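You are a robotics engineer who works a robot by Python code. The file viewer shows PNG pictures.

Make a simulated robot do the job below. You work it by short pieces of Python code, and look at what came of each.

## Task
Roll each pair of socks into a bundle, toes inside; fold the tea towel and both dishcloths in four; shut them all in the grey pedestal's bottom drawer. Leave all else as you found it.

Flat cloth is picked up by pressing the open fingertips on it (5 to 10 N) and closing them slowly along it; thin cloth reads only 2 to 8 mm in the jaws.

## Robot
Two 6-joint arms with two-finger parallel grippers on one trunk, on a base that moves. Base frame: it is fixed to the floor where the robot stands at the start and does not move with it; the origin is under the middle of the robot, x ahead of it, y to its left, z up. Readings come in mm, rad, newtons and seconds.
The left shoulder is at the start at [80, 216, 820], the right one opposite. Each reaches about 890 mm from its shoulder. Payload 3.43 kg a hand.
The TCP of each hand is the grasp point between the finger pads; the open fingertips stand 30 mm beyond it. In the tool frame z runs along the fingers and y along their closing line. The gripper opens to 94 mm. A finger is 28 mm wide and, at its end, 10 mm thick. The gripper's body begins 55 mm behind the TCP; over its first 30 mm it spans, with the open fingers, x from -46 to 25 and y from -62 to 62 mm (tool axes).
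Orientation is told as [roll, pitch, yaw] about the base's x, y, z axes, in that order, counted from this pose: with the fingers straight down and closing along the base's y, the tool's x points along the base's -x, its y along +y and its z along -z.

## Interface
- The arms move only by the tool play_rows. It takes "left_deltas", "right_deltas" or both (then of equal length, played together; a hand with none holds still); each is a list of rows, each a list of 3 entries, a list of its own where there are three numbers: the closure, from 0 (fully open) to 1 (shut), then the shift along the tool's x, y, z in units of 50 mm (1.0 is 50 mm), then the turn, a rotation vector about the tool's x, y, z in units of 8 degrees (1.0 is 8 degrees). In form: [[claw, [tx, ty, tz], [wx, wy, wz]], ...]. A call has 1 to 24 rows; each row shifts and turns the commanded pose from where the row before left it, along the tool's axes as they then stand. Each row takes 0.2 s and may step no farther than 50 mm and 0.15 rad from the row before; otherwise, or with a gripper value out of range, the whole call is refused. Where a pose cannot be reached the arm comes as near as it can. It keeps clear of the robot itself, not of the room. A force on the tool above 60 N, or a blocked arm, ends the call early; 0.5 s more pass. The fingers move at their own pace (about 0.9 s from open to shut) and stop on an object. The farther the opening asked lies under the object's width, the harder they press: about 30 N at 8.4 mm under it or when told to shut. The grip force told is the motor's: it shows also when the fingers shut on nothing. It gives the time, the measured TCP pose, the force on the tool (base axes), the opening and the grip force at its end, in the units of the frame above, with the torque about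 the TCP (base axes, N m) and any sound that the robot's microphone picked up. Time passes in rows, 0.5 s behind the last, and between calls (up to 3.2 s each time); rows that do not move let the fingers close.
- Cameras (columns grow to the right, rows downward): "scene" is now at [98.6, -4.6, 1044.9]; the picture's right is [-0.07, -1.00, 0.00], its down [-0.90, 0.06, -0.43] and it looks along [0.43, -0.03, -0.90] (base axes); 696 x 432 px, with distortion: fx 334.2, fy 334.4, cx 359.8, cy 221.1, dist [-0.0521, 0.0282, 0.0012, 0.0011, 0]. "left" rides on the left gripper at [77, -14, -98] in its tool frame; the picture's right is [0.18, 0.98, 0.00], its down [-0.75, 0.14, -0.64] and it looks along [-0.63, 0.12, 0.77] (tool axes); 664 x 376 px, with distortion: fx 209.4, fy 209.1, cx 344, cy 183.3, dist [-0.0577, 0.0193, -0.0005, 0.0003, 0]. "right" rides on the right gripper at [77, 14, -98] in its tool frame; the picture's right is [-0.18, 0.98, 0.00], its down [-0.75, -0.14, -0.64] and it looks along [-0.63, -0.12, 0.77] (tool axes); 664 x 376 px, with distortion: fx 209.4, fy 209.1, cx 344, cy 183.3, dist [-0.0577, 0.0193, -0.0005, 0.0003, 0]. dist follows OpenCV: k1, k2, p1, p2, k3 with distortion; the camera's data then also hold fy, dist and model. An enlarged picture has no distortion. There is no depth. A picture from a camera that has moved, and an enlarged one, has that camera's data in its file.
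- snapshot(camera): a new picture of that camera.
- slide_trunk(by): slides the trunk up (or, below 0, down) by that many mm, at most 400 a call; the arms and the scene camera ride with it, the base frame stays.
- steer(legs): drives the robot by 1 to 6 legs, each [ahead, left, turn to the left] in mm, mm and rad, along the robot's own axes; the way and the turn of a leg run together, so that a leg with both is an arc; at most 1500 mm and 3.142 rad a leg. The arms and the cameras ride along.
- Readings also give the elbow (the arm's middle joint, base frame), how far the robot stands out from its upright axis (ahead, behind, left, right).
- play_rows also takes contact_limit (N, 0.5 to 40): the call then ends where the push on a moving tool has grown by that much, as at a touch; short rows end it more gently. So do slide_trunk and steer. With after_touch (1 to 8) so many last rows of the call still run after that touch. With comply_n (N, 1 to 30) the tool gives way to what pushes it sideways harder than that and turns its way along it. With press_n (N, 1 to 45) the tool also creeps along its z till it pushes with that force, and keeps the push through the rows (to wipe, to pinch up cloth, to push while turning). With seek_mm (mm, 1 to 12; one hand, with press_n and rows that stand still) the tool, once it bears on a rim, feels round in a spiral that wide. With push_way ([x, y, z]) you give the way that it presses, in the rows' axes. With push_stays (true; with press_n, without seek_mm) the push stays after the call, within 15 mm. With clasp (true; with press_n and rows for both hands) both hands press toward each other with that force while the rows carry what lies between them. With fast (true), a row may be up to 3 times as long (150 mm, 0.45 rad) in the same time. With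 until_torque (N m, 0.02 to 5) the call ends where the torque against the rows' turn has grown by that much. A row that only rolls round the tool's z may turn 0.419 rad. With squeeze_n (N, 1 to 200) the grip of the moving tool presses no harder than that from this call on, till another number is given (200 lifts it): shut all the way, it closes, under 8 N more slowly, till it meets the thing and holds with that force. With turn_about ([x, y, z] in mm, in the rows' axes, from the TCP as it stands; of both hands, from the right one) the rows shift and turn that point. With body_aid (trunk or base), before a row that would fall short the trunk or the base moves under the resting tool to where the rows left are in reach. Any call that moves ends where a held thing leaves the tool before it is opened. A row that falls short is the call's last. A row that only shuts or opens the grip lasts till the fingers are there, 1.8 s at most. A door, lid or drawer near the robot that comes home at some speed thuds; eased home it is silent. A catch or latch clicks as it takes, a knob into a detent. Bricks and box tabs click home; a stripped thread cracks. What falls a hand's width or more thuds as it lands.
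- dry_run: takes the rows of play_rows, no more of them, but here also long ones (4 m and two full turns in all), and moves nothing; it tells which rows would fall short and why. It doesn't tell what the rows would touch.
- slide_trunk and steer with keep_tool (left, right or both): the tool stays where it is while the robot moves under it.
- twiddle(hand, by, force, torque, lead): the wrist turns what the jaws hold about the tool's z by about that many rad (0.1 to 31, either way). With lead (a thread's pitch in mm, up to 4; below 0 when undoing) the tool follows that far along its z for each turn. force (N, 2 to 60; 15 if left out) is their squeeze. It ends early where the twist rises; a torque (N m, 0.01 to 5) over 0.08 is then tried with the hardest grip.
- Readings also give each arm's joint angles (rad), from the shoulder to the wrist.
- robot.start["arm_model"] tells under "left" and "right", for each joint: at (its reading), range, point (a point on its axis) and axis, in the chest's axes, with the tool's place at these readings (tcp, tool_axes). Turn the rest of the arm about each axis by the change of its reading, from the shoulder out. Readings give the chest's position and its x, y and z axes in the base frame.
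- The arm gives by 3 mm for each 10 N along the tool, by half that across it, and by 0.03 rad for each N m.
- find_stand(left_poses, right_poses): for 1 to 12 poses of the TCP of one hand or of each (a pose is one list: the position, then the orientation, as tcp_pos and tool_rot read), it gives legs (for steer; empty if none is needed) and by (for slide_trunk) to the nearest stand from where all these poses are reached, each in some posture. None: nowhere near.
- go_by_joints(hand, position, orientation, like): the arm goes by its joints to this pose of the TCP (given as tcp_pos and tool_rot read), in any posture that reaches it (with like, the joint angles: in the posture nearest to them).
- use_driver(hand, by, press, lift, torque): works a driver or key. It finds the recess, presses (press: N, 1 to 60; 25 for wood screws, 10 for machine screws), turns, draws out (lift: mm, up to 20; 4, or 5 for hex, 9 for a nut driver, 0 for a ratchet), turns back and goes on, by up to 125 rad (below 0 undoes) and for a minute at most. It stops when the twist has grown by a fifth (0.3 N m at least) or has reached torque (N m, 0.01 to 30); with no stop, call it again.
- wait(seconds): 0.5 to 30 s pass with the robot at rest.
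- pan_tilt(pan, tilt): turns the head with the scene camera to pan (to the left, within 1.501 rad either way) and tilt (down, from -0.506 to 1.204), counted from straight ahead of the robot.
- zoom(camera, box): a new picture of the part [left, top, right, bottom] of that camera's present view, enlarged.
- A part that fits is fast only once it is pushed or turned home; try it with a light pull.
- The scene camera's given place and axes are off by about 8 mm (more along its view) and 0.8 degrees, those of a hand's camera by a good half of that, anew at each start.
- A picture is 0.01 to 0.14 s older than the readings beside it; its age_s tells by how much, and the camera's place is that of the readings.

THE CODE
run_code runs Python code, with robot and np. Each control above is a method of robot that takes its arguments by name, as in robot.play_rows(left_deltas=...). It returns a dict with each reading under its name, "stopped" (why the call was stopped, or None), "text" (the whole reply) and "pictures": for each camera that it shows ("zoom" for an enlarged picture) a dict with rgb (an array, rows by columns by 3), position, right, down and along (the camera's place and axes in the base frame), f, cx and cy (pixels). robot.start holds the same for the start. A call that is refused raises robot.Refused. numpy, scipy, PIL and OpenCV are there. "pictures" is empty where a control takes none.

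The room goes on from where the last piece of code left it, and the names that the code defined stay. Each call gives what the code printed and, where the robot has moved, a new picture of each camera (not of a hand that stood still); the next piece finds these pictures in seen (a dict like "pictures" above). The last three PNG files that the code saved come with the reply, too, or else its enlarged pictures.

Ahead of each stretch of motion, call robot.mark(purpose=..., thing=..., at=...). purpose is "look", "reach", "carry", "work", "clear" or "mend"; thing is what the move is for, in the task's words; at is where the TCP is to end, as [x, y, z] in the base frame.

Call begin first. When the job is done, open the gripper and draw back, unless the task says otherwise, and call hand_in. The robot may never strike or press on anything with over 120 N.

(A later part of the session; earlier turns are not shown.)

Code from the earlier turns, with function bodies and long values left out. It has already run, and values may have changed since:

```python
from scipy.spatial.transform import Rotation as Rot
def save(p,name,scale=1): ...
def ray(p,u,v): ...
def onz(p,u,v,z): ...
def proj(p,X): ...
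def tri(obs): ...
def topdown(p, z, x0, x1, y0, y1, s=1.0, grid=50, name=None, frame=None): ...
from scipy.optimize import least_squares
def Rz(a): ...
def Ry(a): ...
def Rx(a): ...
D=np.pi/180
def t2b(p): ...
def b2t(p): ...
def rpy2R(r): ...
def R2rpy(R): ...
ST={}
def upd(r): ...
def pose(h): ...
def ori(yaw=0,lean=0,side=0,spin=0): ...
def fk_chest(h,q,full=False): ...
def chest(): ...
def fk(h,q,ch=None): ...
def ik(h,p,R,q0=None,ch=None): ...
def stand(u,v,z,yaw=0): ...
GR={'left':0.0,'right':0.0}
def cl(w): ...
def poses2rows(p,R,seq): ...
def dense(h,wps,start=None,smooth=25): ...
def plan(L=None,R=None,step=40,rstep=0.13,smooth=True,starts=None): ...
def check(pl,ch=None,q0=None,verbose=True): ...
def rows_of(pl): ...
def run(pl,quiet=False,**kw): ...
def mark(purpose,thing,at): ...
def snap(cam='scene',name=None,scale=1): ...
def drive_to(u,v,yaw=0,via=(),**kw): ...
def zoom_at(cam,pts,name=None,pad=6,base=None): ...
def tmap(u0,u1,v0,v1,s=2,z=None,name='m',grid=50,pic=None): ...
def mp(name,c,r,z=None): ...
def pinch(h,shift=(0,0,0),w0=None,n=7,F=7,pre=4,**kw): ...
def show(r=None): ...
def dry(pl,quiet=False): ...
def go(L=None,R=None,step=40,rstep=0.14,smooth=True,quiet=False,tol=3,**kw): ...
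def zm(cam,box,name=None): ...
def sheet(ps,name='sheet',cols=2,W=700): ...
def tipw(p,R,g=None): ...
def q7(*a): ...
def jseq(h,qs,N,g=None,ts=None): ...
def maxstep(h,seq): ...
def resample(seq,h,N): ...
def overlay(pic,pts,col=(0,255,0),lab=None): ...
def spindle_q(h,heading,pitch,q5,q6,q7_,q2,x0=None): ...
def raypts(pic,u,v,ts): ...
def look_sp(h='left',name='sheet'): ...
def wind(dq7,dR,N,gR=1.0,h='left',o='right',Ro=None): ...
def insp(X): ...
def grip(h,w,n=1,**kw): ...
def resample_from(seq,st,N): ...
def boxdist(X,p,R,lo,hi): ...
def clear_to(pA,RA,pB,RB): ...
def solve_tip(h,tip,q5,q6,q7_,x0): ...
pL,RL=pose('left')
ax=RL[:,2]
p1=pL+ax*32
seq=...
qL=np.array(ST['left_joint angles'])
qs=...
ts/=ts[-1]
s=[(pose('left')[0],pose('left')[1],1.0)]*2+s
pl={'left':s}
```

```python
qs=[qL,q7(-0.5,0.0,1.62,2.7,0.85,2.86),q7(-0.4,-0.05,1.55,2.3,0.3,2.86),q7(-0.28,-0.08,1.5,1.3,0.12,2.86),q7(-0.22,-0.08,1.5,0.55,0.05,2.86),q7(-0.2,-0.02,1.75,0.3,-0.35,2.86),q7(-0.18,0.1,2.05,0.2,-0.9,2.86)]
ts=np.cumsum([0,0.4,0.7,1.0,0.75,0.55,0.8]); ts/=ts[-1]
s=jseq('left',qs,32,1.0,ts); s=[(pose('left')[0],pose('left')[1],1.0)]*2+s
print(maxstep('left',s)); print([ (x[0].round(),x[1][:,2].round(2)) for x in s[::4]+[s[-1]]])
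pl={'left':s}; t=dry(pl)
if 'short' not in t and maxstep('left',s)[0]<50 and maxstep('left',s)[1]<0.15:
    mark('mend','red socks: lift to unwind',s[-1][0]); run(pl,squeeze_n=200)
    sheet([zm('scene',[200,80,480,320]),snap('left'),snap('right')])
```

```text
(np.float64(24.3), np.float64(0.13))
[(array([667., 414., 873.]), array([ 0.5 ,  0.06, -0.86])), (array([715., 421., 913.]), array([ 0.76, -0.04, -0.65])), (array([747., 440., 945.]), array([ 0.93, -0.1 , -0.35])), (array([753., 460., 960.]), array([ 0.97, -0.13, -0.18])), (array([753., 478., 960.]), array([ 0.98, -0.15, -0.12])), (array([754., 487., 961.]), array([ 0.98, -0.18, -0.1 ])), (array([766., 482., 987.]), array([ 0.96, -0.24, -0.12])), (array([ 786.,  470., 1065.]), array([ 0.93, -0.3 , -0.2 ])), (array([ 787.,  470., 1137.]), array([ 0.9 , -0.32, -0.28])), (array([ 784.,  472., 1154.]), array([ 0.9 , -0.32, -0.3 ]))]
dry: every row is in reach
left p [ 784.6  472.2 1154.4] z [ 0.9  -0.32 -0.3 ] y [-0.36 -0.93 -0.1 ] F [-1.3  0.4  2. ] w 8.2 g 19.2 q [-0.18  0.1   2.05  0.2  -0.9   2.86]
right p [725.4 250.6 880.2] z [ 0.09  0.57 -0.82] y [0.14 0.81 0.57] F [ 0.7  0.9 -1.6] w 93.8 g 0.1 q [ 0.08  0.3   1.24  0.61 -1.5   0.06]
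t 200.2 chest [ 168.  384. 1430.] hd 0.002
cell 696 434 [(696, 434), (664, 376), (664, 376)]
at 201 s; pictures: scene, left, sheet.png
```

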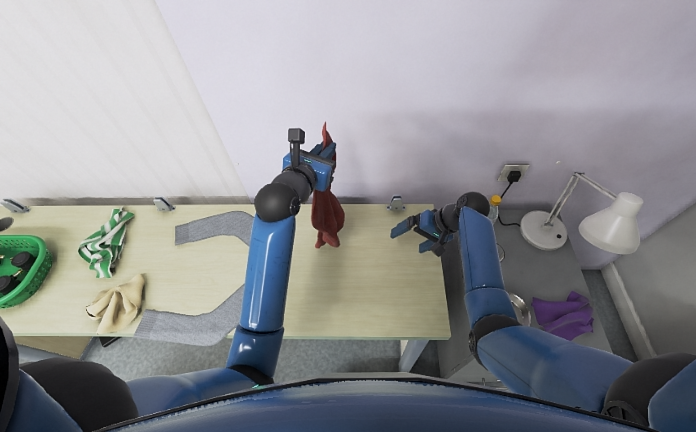

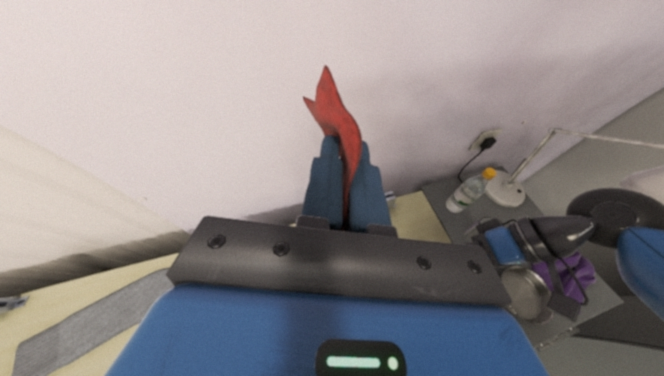

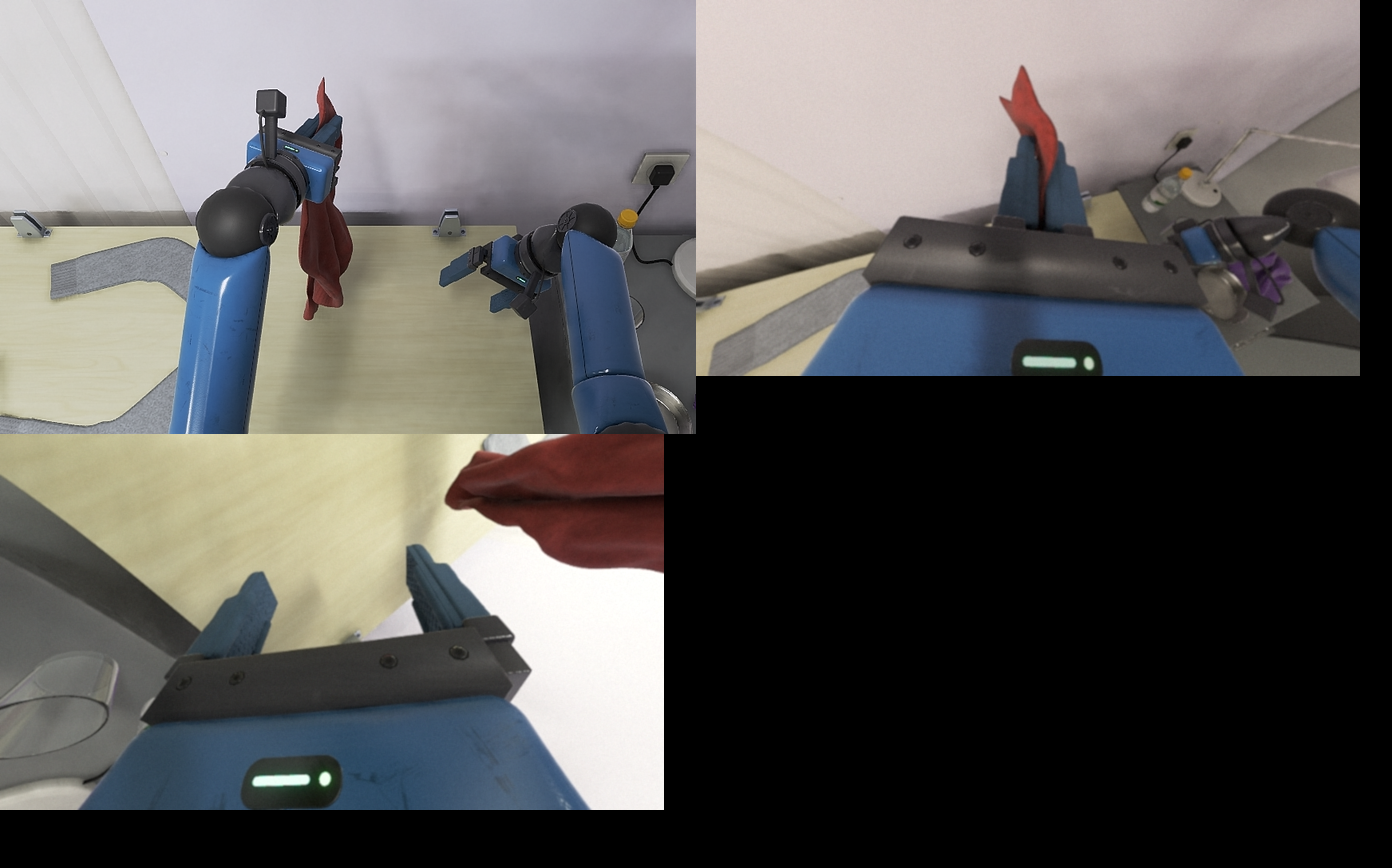

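```python
pL,RL=pose('left')
def oriF(heading,tilt,roll=0):
    "fingers forward, camera on top; tilt down in deg"
    return Rz(heading*D)@Ry(tilt*D)@np.array([[0,0,1],[0,-1,0],[1,0,0.]])@Rz(roll*D)
print(oriF(-19,17),RL)
WL=[([720,330,1165],oriF(-20,18,5)),([690,190,1150],oriF(-22,20,5)),([685,250,1060],oriF(-18,22,5)),([685,400,900],oriF(-10,30,5)),([685,515,800],oriF(-4,42,5))]
WR=[([640,130,930],ori(-10,10,20),0),([560,-10,960],ori(-10,15,10),0),([560,-10,960],None,0),([560,-10,960],None,0),([560,-10,960],None,0)]
pl=plan(WL,WR,step=[35,35,30,30,30]); check(pl); t=dry(pl)
for a_,b_ in list(zip(pl['left'],pl['right']))[::2]: print(a_[0].round(),b_[0].round())
```

```text
[[ 0.276 -0.326  0.904]
 [-0.095 -0.946 -0.311]
 [ 0.956  0.    -0.292]] [[ 0.244 -0.36   0.9  ]
 [-0.199 -0.927 -0.317]
 [ 0.949 -0.102 -0.298]]
left 26 rows; max err 72.5 at 10 min [-0.71 -0.13  1.37 -0.06 -0.93  2.96] max [-0.16  0.21  2.1   0.11 -0.41  3.  ] end [-0.16 -0.1   1.37  0.09 -0.42  3.  ]
right 26 rows; max err 0.0 at 0 min [ 0.12 -0.05  1.4   0.28 -1.81 -0.39] max [ 0.68  0.22  2.02  0.55 -1.55  0.07] end [ 0.68 -0.05  2.02  0.28 -1.81 -0.39]
dry: left hand would fall short: row 2, 3, 4, 5, 6, 7, 8, 9, 10, 11, 12, 13, 14, 15, 16, 17, 18, 19, 20, 21, 22, 23, 24 (row 2: joint 6 at its end (1 is at the shoulder); short by 13.0 mm and 0.0 rad; another posture of the arm reaches the last pose; with body_aid the robot looks for a place from which the rows are in reach)
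[ 771.  441. 1157.] [707. 224. 891.]
[ 743.  380. 1161.] [670. 172. 913.]
[ 719.  319. 1163.] [634. 119. 932.]
[ 705.  261. 1158.] [601.  61. 945.]
[ 693.  207. 1150.] [569.   6. 957.]
[ 688.  215. 1113.] [560. -10. 960.]
[ 686.  248. 1065.] [560. -10. 960.]
[ 685.  286. 1022.] [560. -10. 960.]
[685. 326. 979.] [560. -10. 960.]
[685. 365. 937.] [560. -10. 960.]
[685. 406. 896.] [560. -10. 960.]
[685. 449. 857.] [560. -10. 960.]
[685. 493. 819.] [560. -10. 960.]
at 203 s; pictures: scene
```

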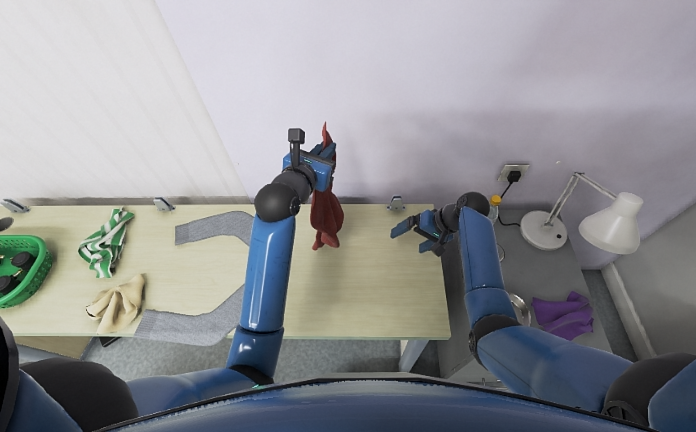

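```python
WL=[([720,330,1165],oriF(-28,18,14)),([690,195,1150],oriF(-34,20,24)),([685,250,1060],oriF(-29,24,24)),([685,400,900],oriF(-18,33,20)),([685,515,802],oriF(-8,42,13))]
pl=plan(WL,WR,step=[35,35,30,30,30]); check(pl); t=dry(pl)
p,R=pl['left'][-1][:2]; print(min((p+R@x)[2] for x in([-57,20,-55],[-57,-20,-55],[-25,62,-55],[-25,-62,-55],[-14,14,30],[-14,-14,30])))
if 'short' not in t:
    mark('mend','red socks: lay out flat',WL[-1][0]); run(pl)
    tmap(480,950,100,700,2,name='m1');
```

```text
left 26 rows; max err 9.5 at 17 min [-0.8  -0.12  1.38 -0.28 -0.94  2.88] max [-0.2   0.21  2.1   0.15 -0.45  3.  ] end [-0.2  -0.1   1.38 -0.06 -0.45  3.  ]
right 26 rows; max err 0.0 at 0 min [ 0.12 -0.06  1.4   0.28 -1.81 -0.39] max [ 0.68  0.23  2.02  0.55 -1.55  0.07] end [ 0.68 -0.05  2.02  0.28 -1.81 -0.39]
dry: left hand would fall short: row 13, 14, 15, 16, 17, 18, 19, 20, 21, 22, 23 (row 13: joint 6 at its end (1 is at the shoulder); short by 28.0 mm and 0.052 rad; the last pose is in reach with the trunk moved by -100.0 mm; with body_aid the robot looks for a place from which the rows are in reach)
769.4483118365026
at 203 s; pictures: scene
```

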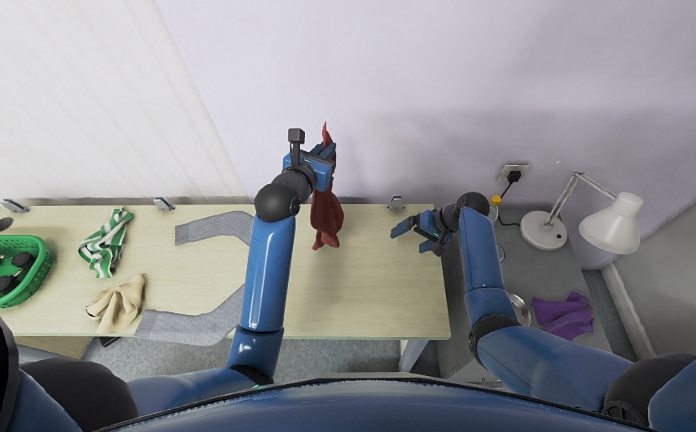

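```python
WL=[([720,330,1165],oriF(-28,18,14)),([690,195,1150],oriF(-34,20,24)),([685,250,1060],oriF(-33,26,26)),([685,400,900],oriF(-23,36,24)),([685,515,800],oriF(-12,44,17))]
pl=plan(WL,WR,step=[35,35,30,30,30]); check(pl); t=dry(pl)
p,R=pl['left'][-1][:2]; print(min((p+R@x)[2] for x in([-57,20,-55],[-57,-20,-55],[-25,62,-55],[-25,-62,-55],[-14,14,30],[-14,-14,30])))
if 'short' not in t:
    mark('mend','red socks: lay out flat',WL[-1][0]); run(pl)
    tmap(480,950,100,700,2,name='m1');
```

```text
left 26 rows; max err 0.0 at 2 min [-0.8  -0.12  1.38 -0.24 -0.94  2.79] max [-0.19  0.21  2.1   0.15 -0.49  2.96] end [-0.19 -0.09  1.38  0.04 -0.49  2.79]
right 26 rows; max err 0.0 at 0 min [ 0.12 -0.05  1.4   0.28 -1.81 -0.39] max [ 0.68  0.23  2.02  0.55 -1.55  0.07] end [ 0.68 -0.05  2.02  0.28 -1.81 -0.39]
dry: every row is in reach
766.5851314233882
left p [684.3 514.2 800.8] z [ 0.7  -0.16 -0.7 ] y [-0.4  -0.89 -0.21] F [ 0.8 -0.4  1. ] w 8.2 g 19.0 q [-0.18 -0.09  1.39  0.06 -0.49  2.77]
right p [558.5  -9.4 960. ] z [ 0.28  0.12 -0.95] y [0.17 0.97 0.17] F [-0.4  1.1 -0.3] w 93.8 g 0.0 q [ 0.68 -0.06  2.03  0.28 -1.81 -0.39]
t 209.8 chest [ 167.  383. 1430.] hd 0.002
at 210 s; pictures: scene, right, left, m1.png
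```

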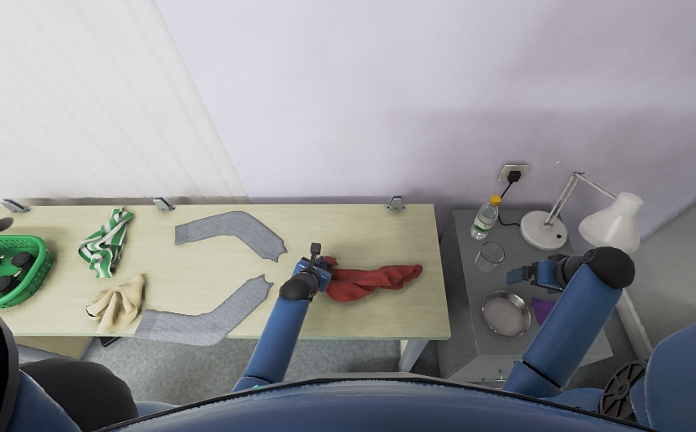

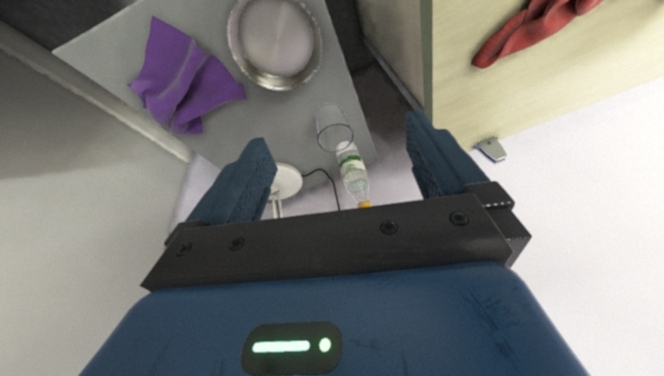

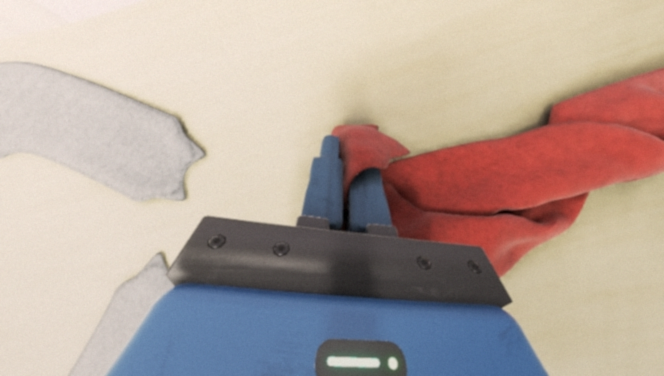

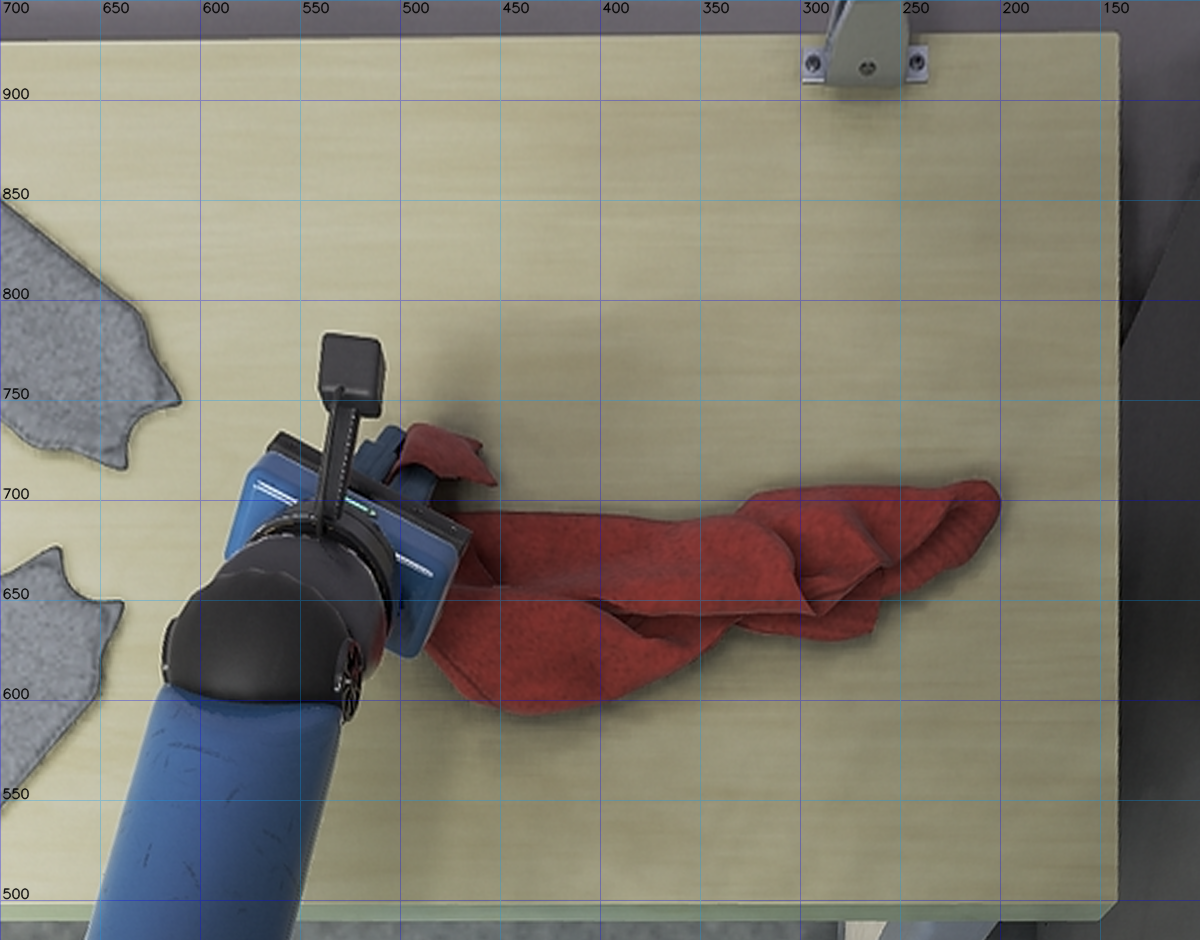

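```python
pL,RL=pose('left')
W=[(pL+[0,3,-3],RL,cl(28)),(pL+[0,12,-3],RL,cl(30)),(pL+[0,75,6],RL,cl(30)),([690,600,860],ori(-150,30,0),cl(40)),([690,600,880],ori(-80,15,0),cl(45)),([690,600,880],ori(-10,5,0),cl(45))]
st=[2,5,18,35,35,35]
pl=plan(L=W,step=st,rstep=0.145); check(pl); t=dry(pl)
if 'short' not in t:
    mark('mend','red socks: let go',W[-1][0]); run(pl)
    tmap(550,850,150,650,2.4,name='m1'); tmap(580,800,400,650,3,name='ml',pic=snap('left'),z=755)
```

```text
left 37 rows; max err 221.5 at 28 min [-0.18 -0.11  0.03  0.06 -1.68  2.22] max [0.4  0.93 1.49 2.86 1.22 3.  ] end [-0.08  0.93  0.03  2.86  1.22  3.  ]
dry: left hand would fall short: row 9, 10, 11, 12, 13, 14, 15, 16, 17, 18, 19, 20, 21, 22, 23, 24 (row 9: joint 6 at its end (1 is at the shoulder); short by 8.0 mm and 0.262 rad; another posture of the arm reaches the last pose; with body_aid the robot looks for a place from which the rows are in reach)
at 210 s; pictures: scene
```

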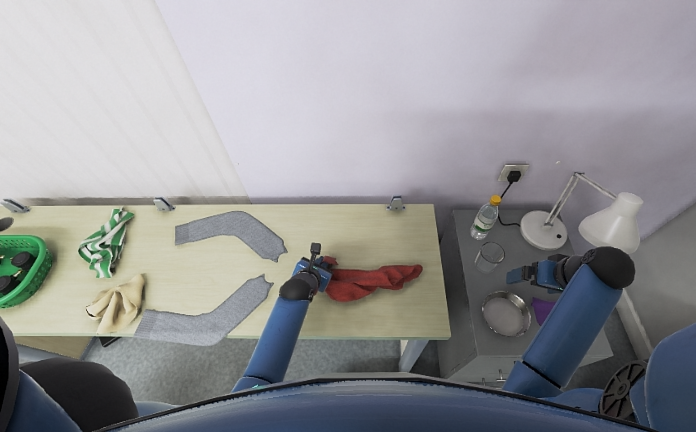

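```python
W=[(pL+[0,3,-3],RL,cl(28)),(pL+[0,12,-3],RL,cl(30)),(pL+[0,75,6],RL,cl(30)),([680,600,860],ori(0,30,0,-125),cl(40)),([670,600,880],ori(0,15,0,-60),cl(45)),([660,600,880],ori(0,0,0,0),cl(45))]
pl=plan(L=W,step=st,rstep=0.145); check(pl); t=dry(pl)
if 'short' not in t:
    mark('mend','red socks: let go',W[-1][0]); run(pl)
    tmap(550,850,150,650,2.4,name='m1'); tmap(580,800,400,650,3,name='ml',pic=snap('left'),z=755)
```

```text
left 27 rows; max err 0.0 at 5 min [-0.18 -0.11  1.38  0.   -1.71 -0.  ] max [ 0.06  0.16  1.68  0.35 -0.49  2.76] end [-0.    0.16  1.55  0.   -1.71 -0.  ]
dry: every row is in reach
left p [659.7 599.6 879.7] z [ 0.  0. -1.] y [-0.  1.  0.] F [ 1.2  1.5 -0.6] w 45.1 g 0.0 q [-0.    0.16  1.55  0.   -1.71  0.  ]
right p [558.6  -9.5 960. ] z [ 0.28  0.12 -0.95] y [0.17 0.97 0.17] F [-0.3  1.1 -0.3] w 93.8 g 0.0 q [ 0.68 -0.06  2.03  0.28 -1.81 -0.39]
t 216.3 chest [ 168.  383. 1430.] hd 0.002
at 216 s; pictures: scene, left, m1.png, ml.png
```

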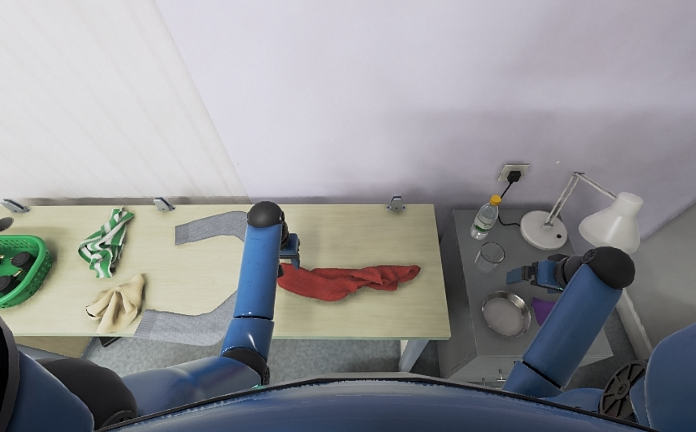

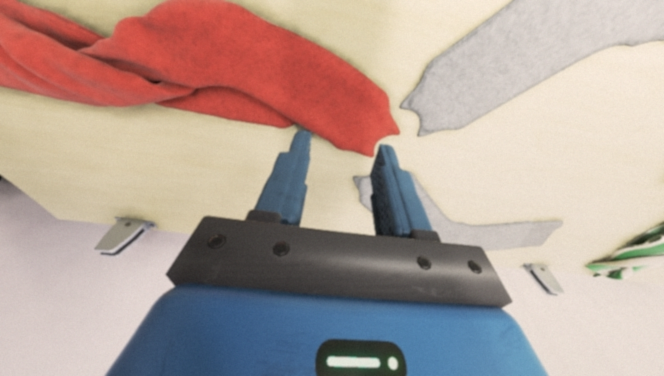

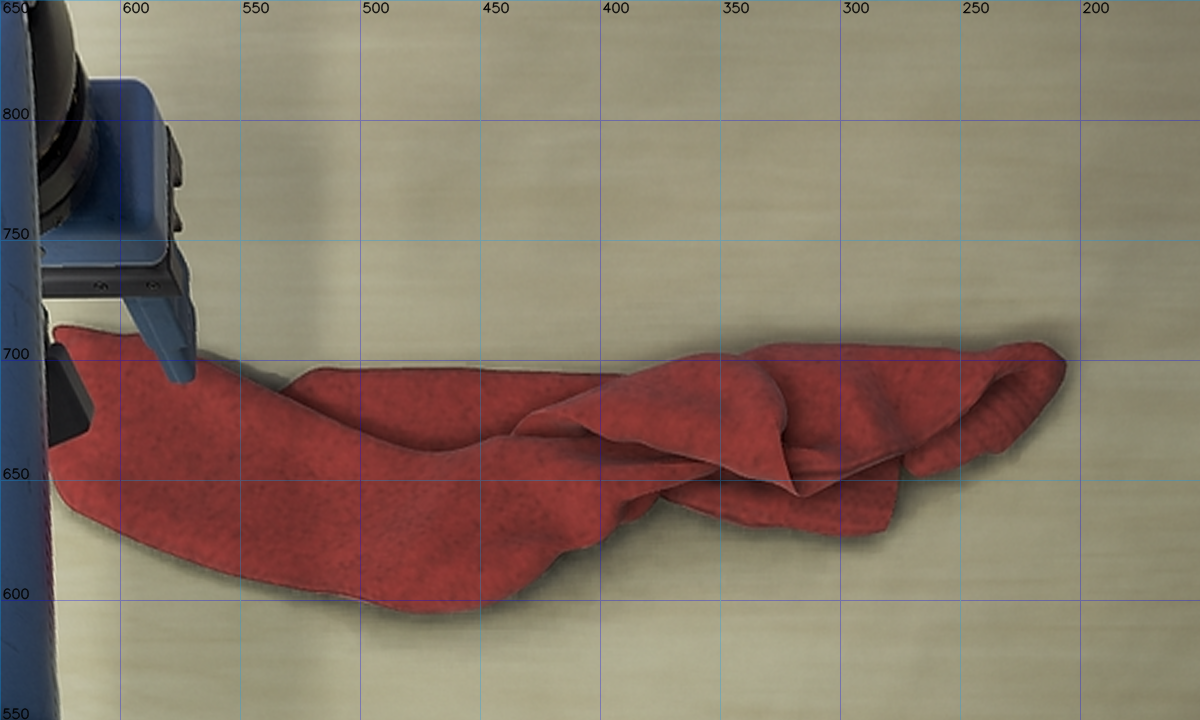

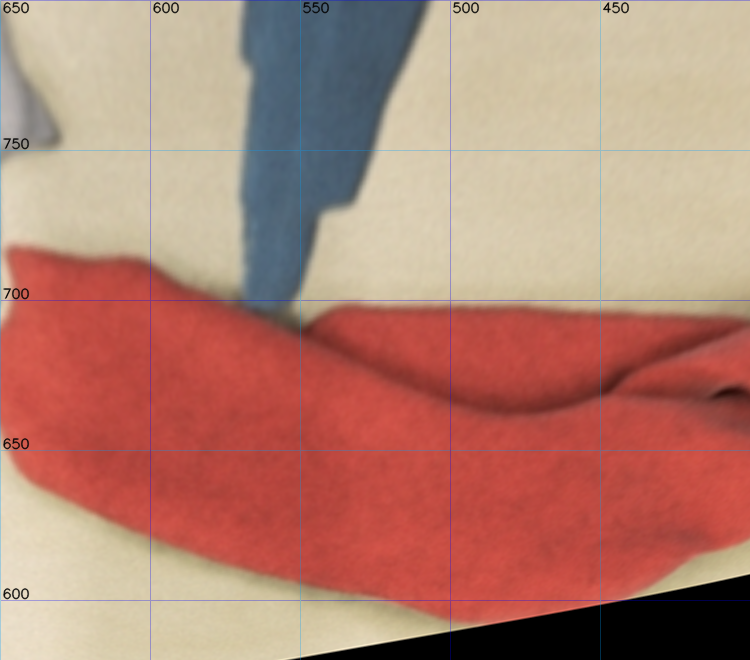

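```python
def feats(h):
    p,R=pose(h); w=ST[h+'_grip_width']/2
    return [p-205*R[:,2]]+[p+R@[x,y,30] for y in(-w,w) for x in(-10,10)]
za=zm('scene',[225,180,325,280]); zb=zm('scene',[490,225,650,325])
zc=zm('left',[250,70,470,210]); zd=zm('right',[180,80,480,230])
sheet([overlay(za,feats('left')),overlay(zb,feats('right')),overlay(zc,feats('left')[1:]),overlay(zd,feats('right')[1:])])
print(proj(za,t2b(feats('left'))),proj(zb,t2b(feats('right'))),proj(zc,t2b(feats('left')[1:])),proj(zd,t2b(feats('right')[1:])))
```

```text
cell 696 434 [(696, 434), (696, 434), (664, 377), (664, 377)]
[[274.683 158.72 ]
 [410.832 351.7  ]
 [406.958 381.116]
 [338.739 351.326]
 [333.995 380.733]] [[522.966 214.339]
 [243.205 267.572]
 [241.226 303.614]
 [ 82.437 227.526]
 [ 79.216 263.467]] [[198.659 239.446]
 [204.869 174.236]
 [355.901 263.476]
 [375.573 202.755]] [[239.82  228.694]
 [218.034 181.115]
 [506.955 187.22 ]
 [508.048 131.946]]
at 216 s; pictures: sheet.png
```

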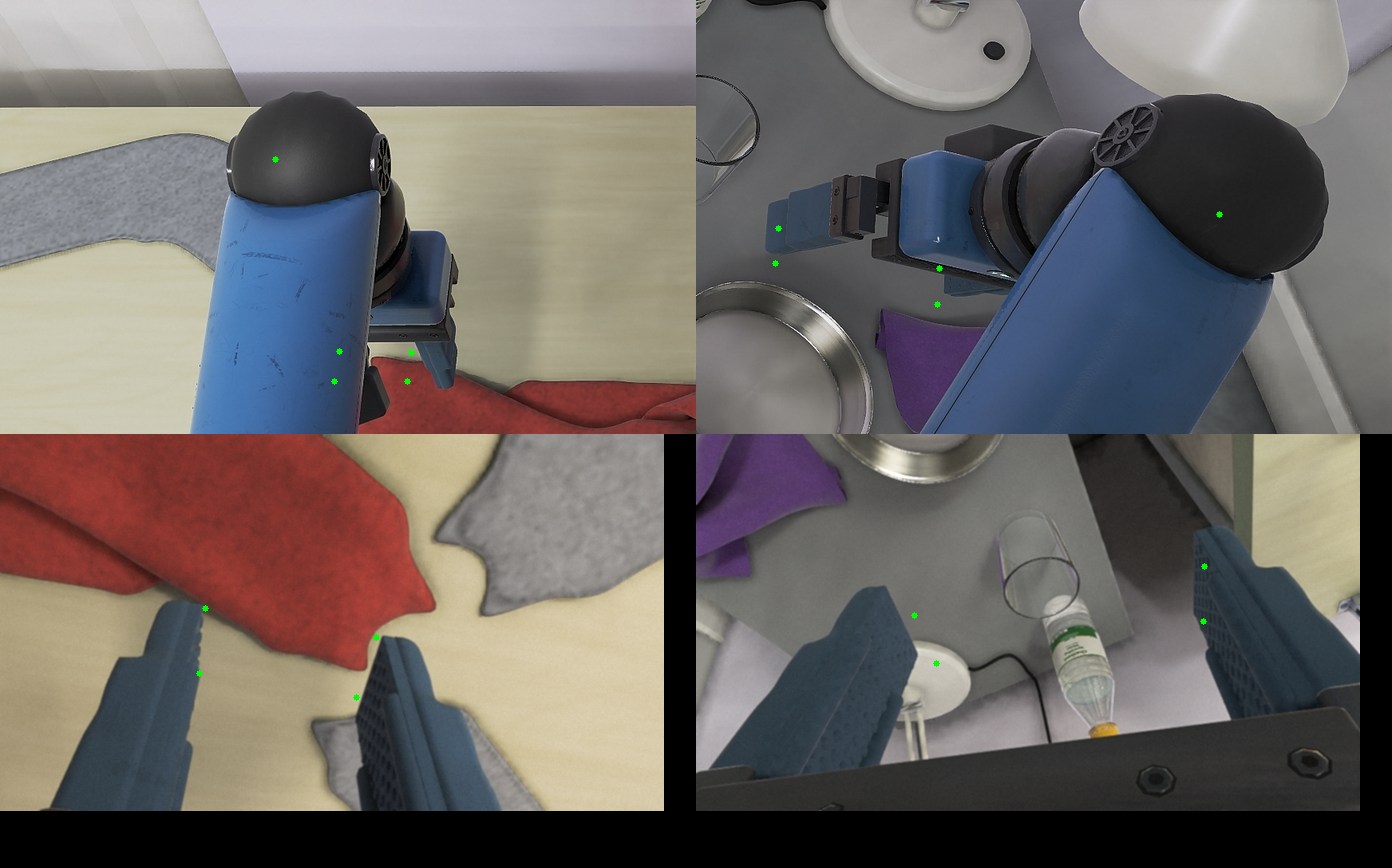

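```python
CAL={}
def corr(pic,x):
    C=np.array([pic['right'],pic['down'],pic['along']],float).T
    U,_,Vt=np.linalg.svd(C); C=U@Vt
    C2=C@Rot.from_rotvec(x[3:]).as_matrix(); q=dict(pic)
    q['position']=np.array(pic['position'])+C@x[:3]; q['right'],q['down'],q['along']=C2.T; return q
def fitcam(obs,sp,sr,sig=1.0):
    def f(x):
        e=[]
        for pic,uv,X,w in obs: e+=list((proj(corr(pic,x),t2b(X))[0]-uv)/pic['f']*300/sig*w)
        return np.r_[e,x[:3]/sp,x[3:]/sr]
    s=least_squares(f,np.zeros(6)); print('x',s.x[:3].round(1),(s.x[3:]/D).round(2),'res',s.fun[:-6].round(1)); return s.x
def tips(h,hw=12.5):
    p,R=pose(h); w=ST[h+'_grip_width']/2; return [p+R@[x,y,30] for y in(-w,w) for x in(-hw,hw)]
tl=tips('left'); tr_=tips('right')
CAL['left']=fitcam([(zc,uv,X,1) for uv,X in zip([(196,254),(201,169),(357,275),(381,203)],tl)],np.array([4,4,5]),0.45*D,2)
CAL['right']=fitcam([(zd,uv,X,1) for uv,X in zip([(220,221),(189,152),(498,164),(498,99)],tr_)],np.array([4,4,5]),0.45*D,2)
zc2=corr(zc,CAL['left'])
g2a=b2t(onz(zc2,436,106,753)); g2b=b2t(onz(zc2,483,181,753)); g1=b2t(onz(zc2,311,288,753)); print(g2a,g2b,g1)
sp=snap('scene')
def mapuv(u,v): return proj(sp,t2b([u,v,750]))[0]
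obs=[(za,(302,162),feats('left')[0],1),(zb,(524,186),feats('right')[0],0.7),(za,(440,388),tl[1],1),(zb,(84,226),(tr_[2]+tr_[3])/2,0.5),
 (sp,mapuv(649,639),g2a,1),(sp,mapuv(676,671),g2b,1),(sp,mapuv(749,610),g1,0.7),(sp,mapuv(497,141),[492,149,750],0.6),(sp,mapuv(811,163),[821,167,753],0.4)]
CAL['scene']=fitcam(obs,np.array([8,8,14]),0.8*D,0.7)
```

```text
x [ 0.1 -2.   3.5] [ 0.03 -0.02  0.01] res [-0.1 -0.2  0.7  0.4 -0.5  0.6 -0.2 -0.8]
x [4.7 5.4 7.3] [-0.19  0.18  0.39] res [ 0.4 -1.3  0.2  0.2 -0.2  2.5 -0.1 -1.1]
[651.799 659.766 753.   ] [679.635 691.964 753.   ] [752.48  629.607 753.   ]
x [ -0.6   8.6 -18.1] [ 0.64 -0.68  0.87] res [ 1.   0.7 -0.7  0.3 -1.8 -0.2  1.3  0.9 -0.4 -0.4 -0.2 -0.3 -0.3  0.1  1.5 -0.4  1.  -1.7]
at 216 s; pictures: none, as the robot has not moved
```

```python
def snap(cam='scene',name=None,scale=1):
    p=corr(robot.snapshot(camera=cam)['pictures'][cam],CAL[cam])
    if name: save(p,name,scale)
    return p
def zm(cam,box,name=None):
    z=corr(robot.zoom(camera=cam,box=[int(b) for b in box])['pictures']['zoom'],CAL[cam])
    if name: save(z,name)
    return z
def zoom_at(cam,pts,name=None,pad=6,base=None):
    p=base or snap(cam); uv=proj(p,t2b(pts)); H,W=p['rgb'].shape[:2]
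    l,t=uv.min(0)-pad; r_,b=uv.max(0)+pad
    return zm(cam,[max(0,l),max(0,t),min(W,r_),min(H,b)],name)
def pinch(h,shift=(0,0,0),n=6,F=7,pre=3,**kw):
    p,R=pose(h); g0=GR[h]
    t=R.T@np.array(shift,float)/50
    rows=[[g0,list(map(float,t)),[0,0,0]]]+[[g0,[0,0,0],[0,0,0]]]*pre+[[float(g0+(1-g0)*(i+1)/n),[0,0,0],[0,0,0]] for i in range(n)]+[[1.0,[0,0,0],[0,0,0]]]
    r=upd(robot.play_rows(**{h+'_deltas':rows},press_n=F,**kw)); GR[h]=1.0
    print('pinch',h,pose(h)[0].round(1),'w',ST[h+'_grip_width'],'g',ST[h+'_finger_force'],'F',b2t(ST[h+'_ft_force']).round(1),r.get('stopped') or ''); return r
mark('reach','red sock, toe',[672,615,783])
upd(robot.slide_trunk(by=-50))
go(L=[([672,615,793],ori(0),cl(48))],step=20,quiet=True)
pinch('left',(0,0,-7))
W=[([672,600,860],ori(0,0,-5)),([690,500,1050],ori(0,0,-30)),([760,430,1170],ori(0,0,-50))]
pl=plan(L=W); check(pl); t=dry(pl)
if 'short' not in t:
    mark('mend','red sock: lift clear',W[-1][0]); run(pl)
    sheet([zm('scene',[220,60,500,320]),snap('left'),snap('right')])
```

```text
pinch left [672.4 614.6 782.8] w 3.9 g 20.6 F [1.5 0.6 6.8] 
left 12 rows; max err 25.9 at 7 min [-0.03  0.19  1.47  0.04 -2.01 -0.03] max [ 0.03  0.66  1.86  1.   -1.66  0.61] end [-0.03  0.66  1.63  1.   -2.    0.61]
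dry: left hand would fall short: row 6, 7, 8, 9 (row 6: joint 5 at its end (1 is at the shoulder); short by 39.0 mm and 0.07 rad; another posture of the arm reaches the last pose; with body_aid the robot looks for a place from which the rows are in reach)
at 222 s; pictures: scene, right, left
```

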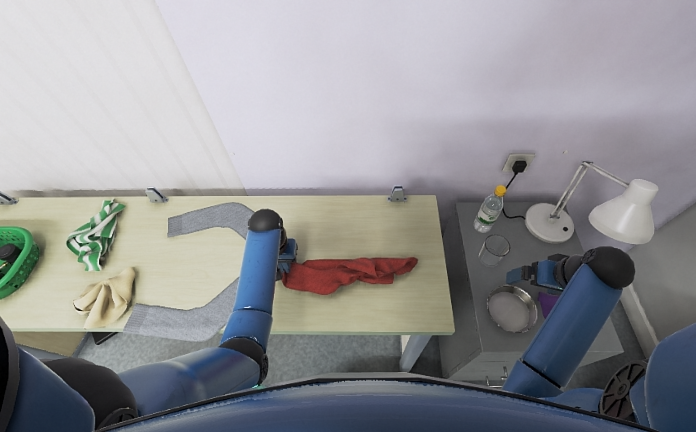

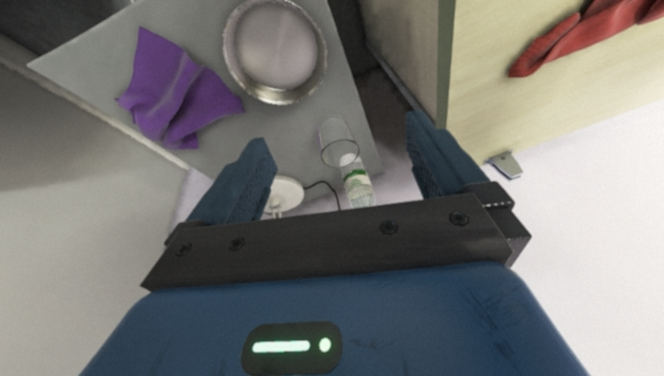

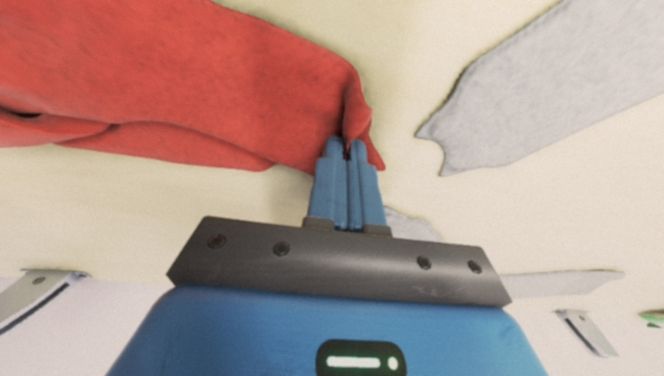

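```python
W=[([676,600,860],ori(0,0,-12)),([725,500,1030],ori(0,0,-48)),([775,430,1160],ori(0,0,-68))]
pl=plan(L=W); check(pl); t=dry(pl)
if 'short' not in t:
    mark('mend','red sock: lift clear',W[-1][0]); run(pl)
    sheet([zm('scene',[220,60,500,320]),snap('left'),snap('right')])
```

```text
left 11 rows; max err 0.0 at 0 min [ 0.03  0.2   1.46  0.1  -1.96 -0.06] max [ 0.11  0.61  1.61  1.26 -1.67  0.5 ] end [ 0.03  0.61  1.5   1.26 -1.8   0.5 ]
dry: every row is in reach
left p [ 777.   431.7 1157.3] z [-0.01 -0.93 -0.37] y [-0.01  0.37 -0.93] F [-0.9  2.6 -0.7] w 3.8 g 19.7 q [ 0.04  0.62  1.48  1.26 -1.8   0.49]
right p [559.   -9.2 910.2] z [ 0.28  0.12 -0.95] y [0.17 0.97 0.17] F [-0.8  0.1  0.2] w 93.8 g 0.0 q [ 0.68 -0.06  2.03  0.28 -1.8  -0.39]
t 225.0 chest [ 168.  384. 1380.] hd 0.002
cell 696 434 [(696, 434), (664, 376), (664, 376)]
at 225 s; pictures: scene, left, sheet.png
```

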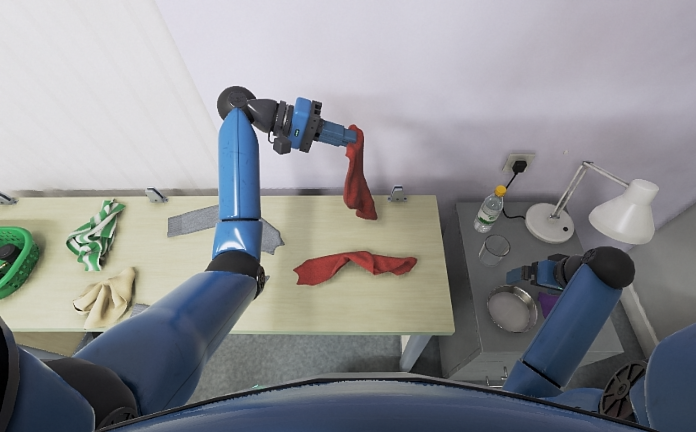

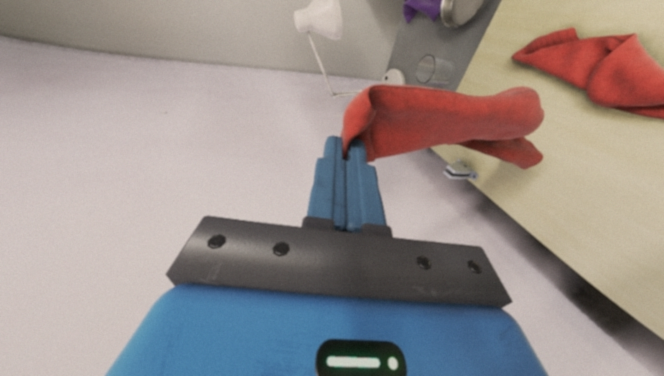

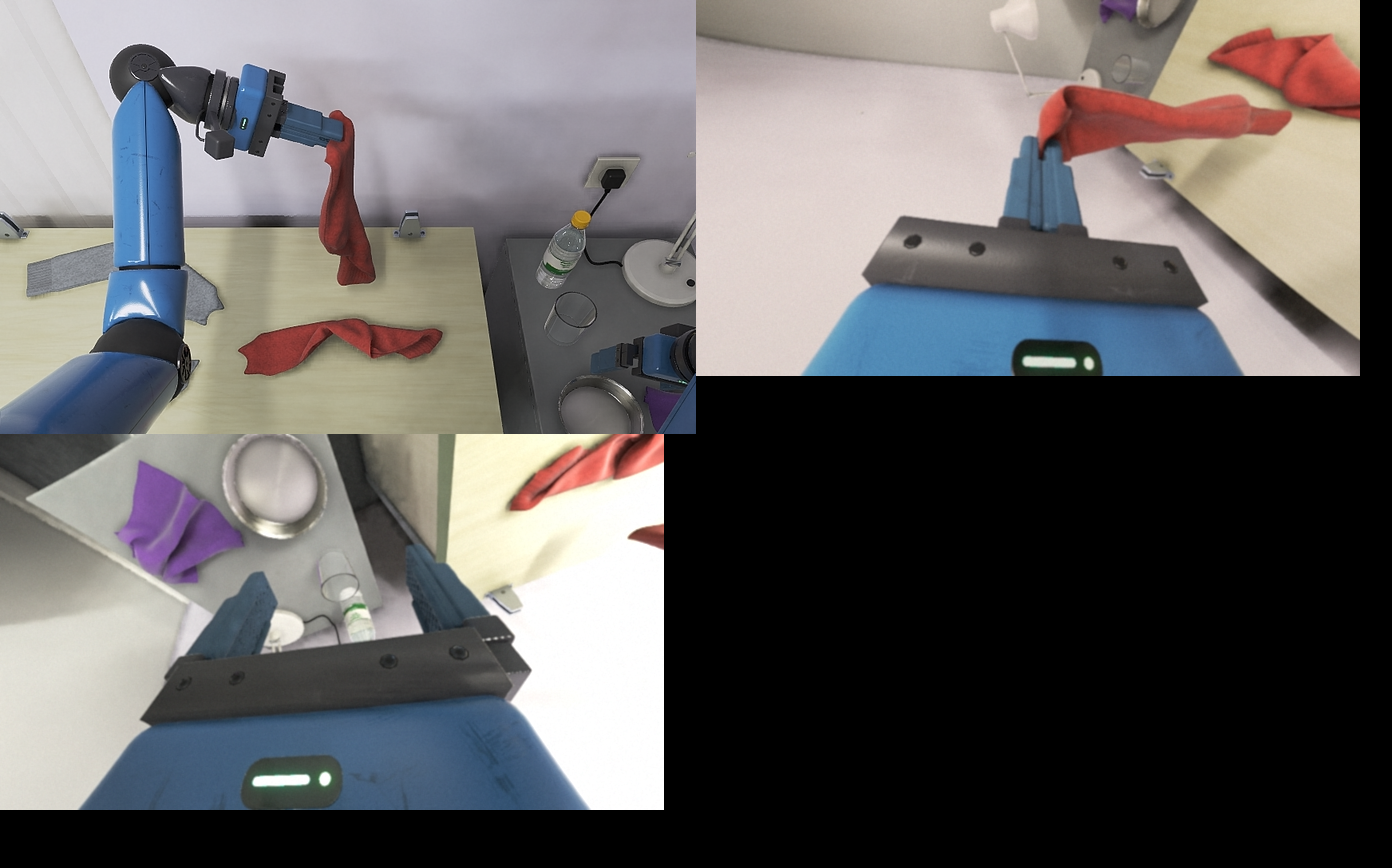

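```python
a=zm('scene',[300,115,420,235]); b=zm('left',[330,50,620,200]); c=zm('scene',[280,225,430,305]); sheet([a,b,c])
```

```text
cell 696 434 [(696, 434), (664, 377), (696, 434)]
at 229 s; pictures: sheet.png
```

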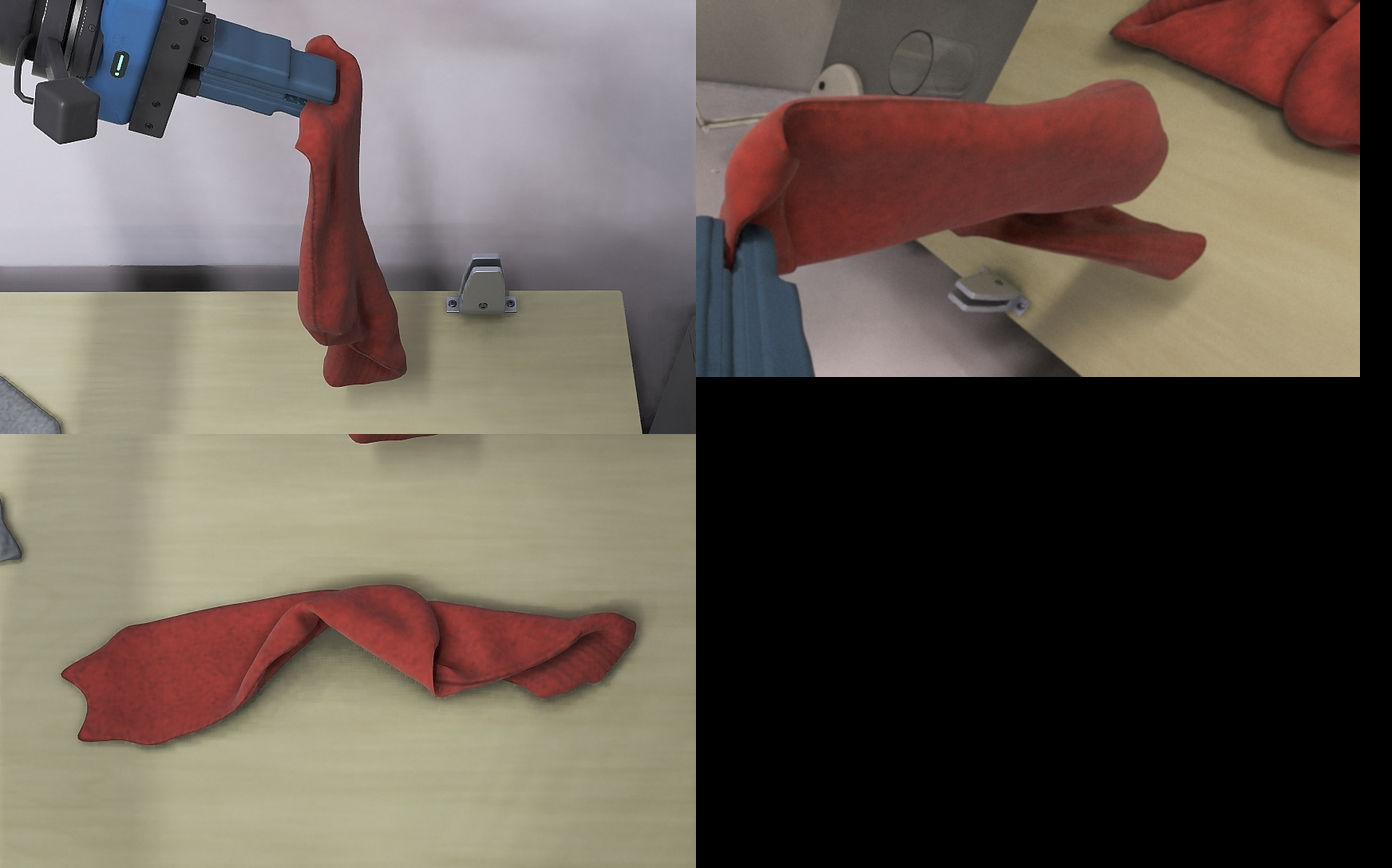

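```python
mark('carry','red sock: lay out flat',[800,560,800])
drive_to(230,384,0)
W=[tipw([810,300,1150],ori(30,0,-68)),tipw([815,175,1135],ori(50,0,-65)),tipw([808,270,1065],ori(45,0,-58)),tipw([790,420,925],ori(15,0,-42)),tipw([800,520,830],ori(0,0,-32)),tipw([818,575,778],ori(-5,0,-25))]
st=[40,35,28,28,25,20]
pl=plan(L=W,step=st); check(pl); t=dry(pl)
if 'short' not in t:
    run(pl); tmap(560,950,130,680,2.2,name='m1')
```

```text
left p [ 841.1  430.5 1157.1] z [-0.01 -0.93 -0.37] y [-0.01  0.37 -0.93] F [-3.9  1.1 -0.6] w 3.8 g 20.0 q [ 0.04  0.62  1.48  1.26 -1.8   0.49]
right p [622.1 -10.2 910. ] z [ 0.28  0.12 -0.95] y [0.17 0.97 0.17] F [1.6 1.1 0.3] w 93.8 g 0.1 q [ 0.68 -0.06  2.03  0.28 -1.8  -0.39]
t 230.9 chest [ 231.  383. 1380.] hd 0.006
left 29 rows; max err 0.0 at 6 min [-0.67  0.2   0.85  0.03 -1.68 -0.29] max [ 0.14  0.54  2.    1.18 -1.13  1.54] end [ 0.14  0.54  0.85  0.43 -1.5  -0.29]
dry: every row is in reach
left p [819.1 588.  805.5] z [-0.04 -0.42 -0.91] y [ 0.08  0.9  -0.42] F [-1.3  0.6 -0.2] w 3.8 g 20.0 q [ 0.14  0.54  0.84  0.43 -1.5  -0.29]
right p [621.7 -10.3 910.1] z [ 0.28  0.12 -0.95] y [0.17 0.97 0.17] F [-0.8  0.4  0. ] w 93.8 g 0.1 q [ 0.68 -0.06  2.03  0.28 -1.8  -0.39]
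t 238.2 chest [ 231.  383. 1380.] hd 0.006
at 238 s; pictures: scene, right, left, m1.png
```

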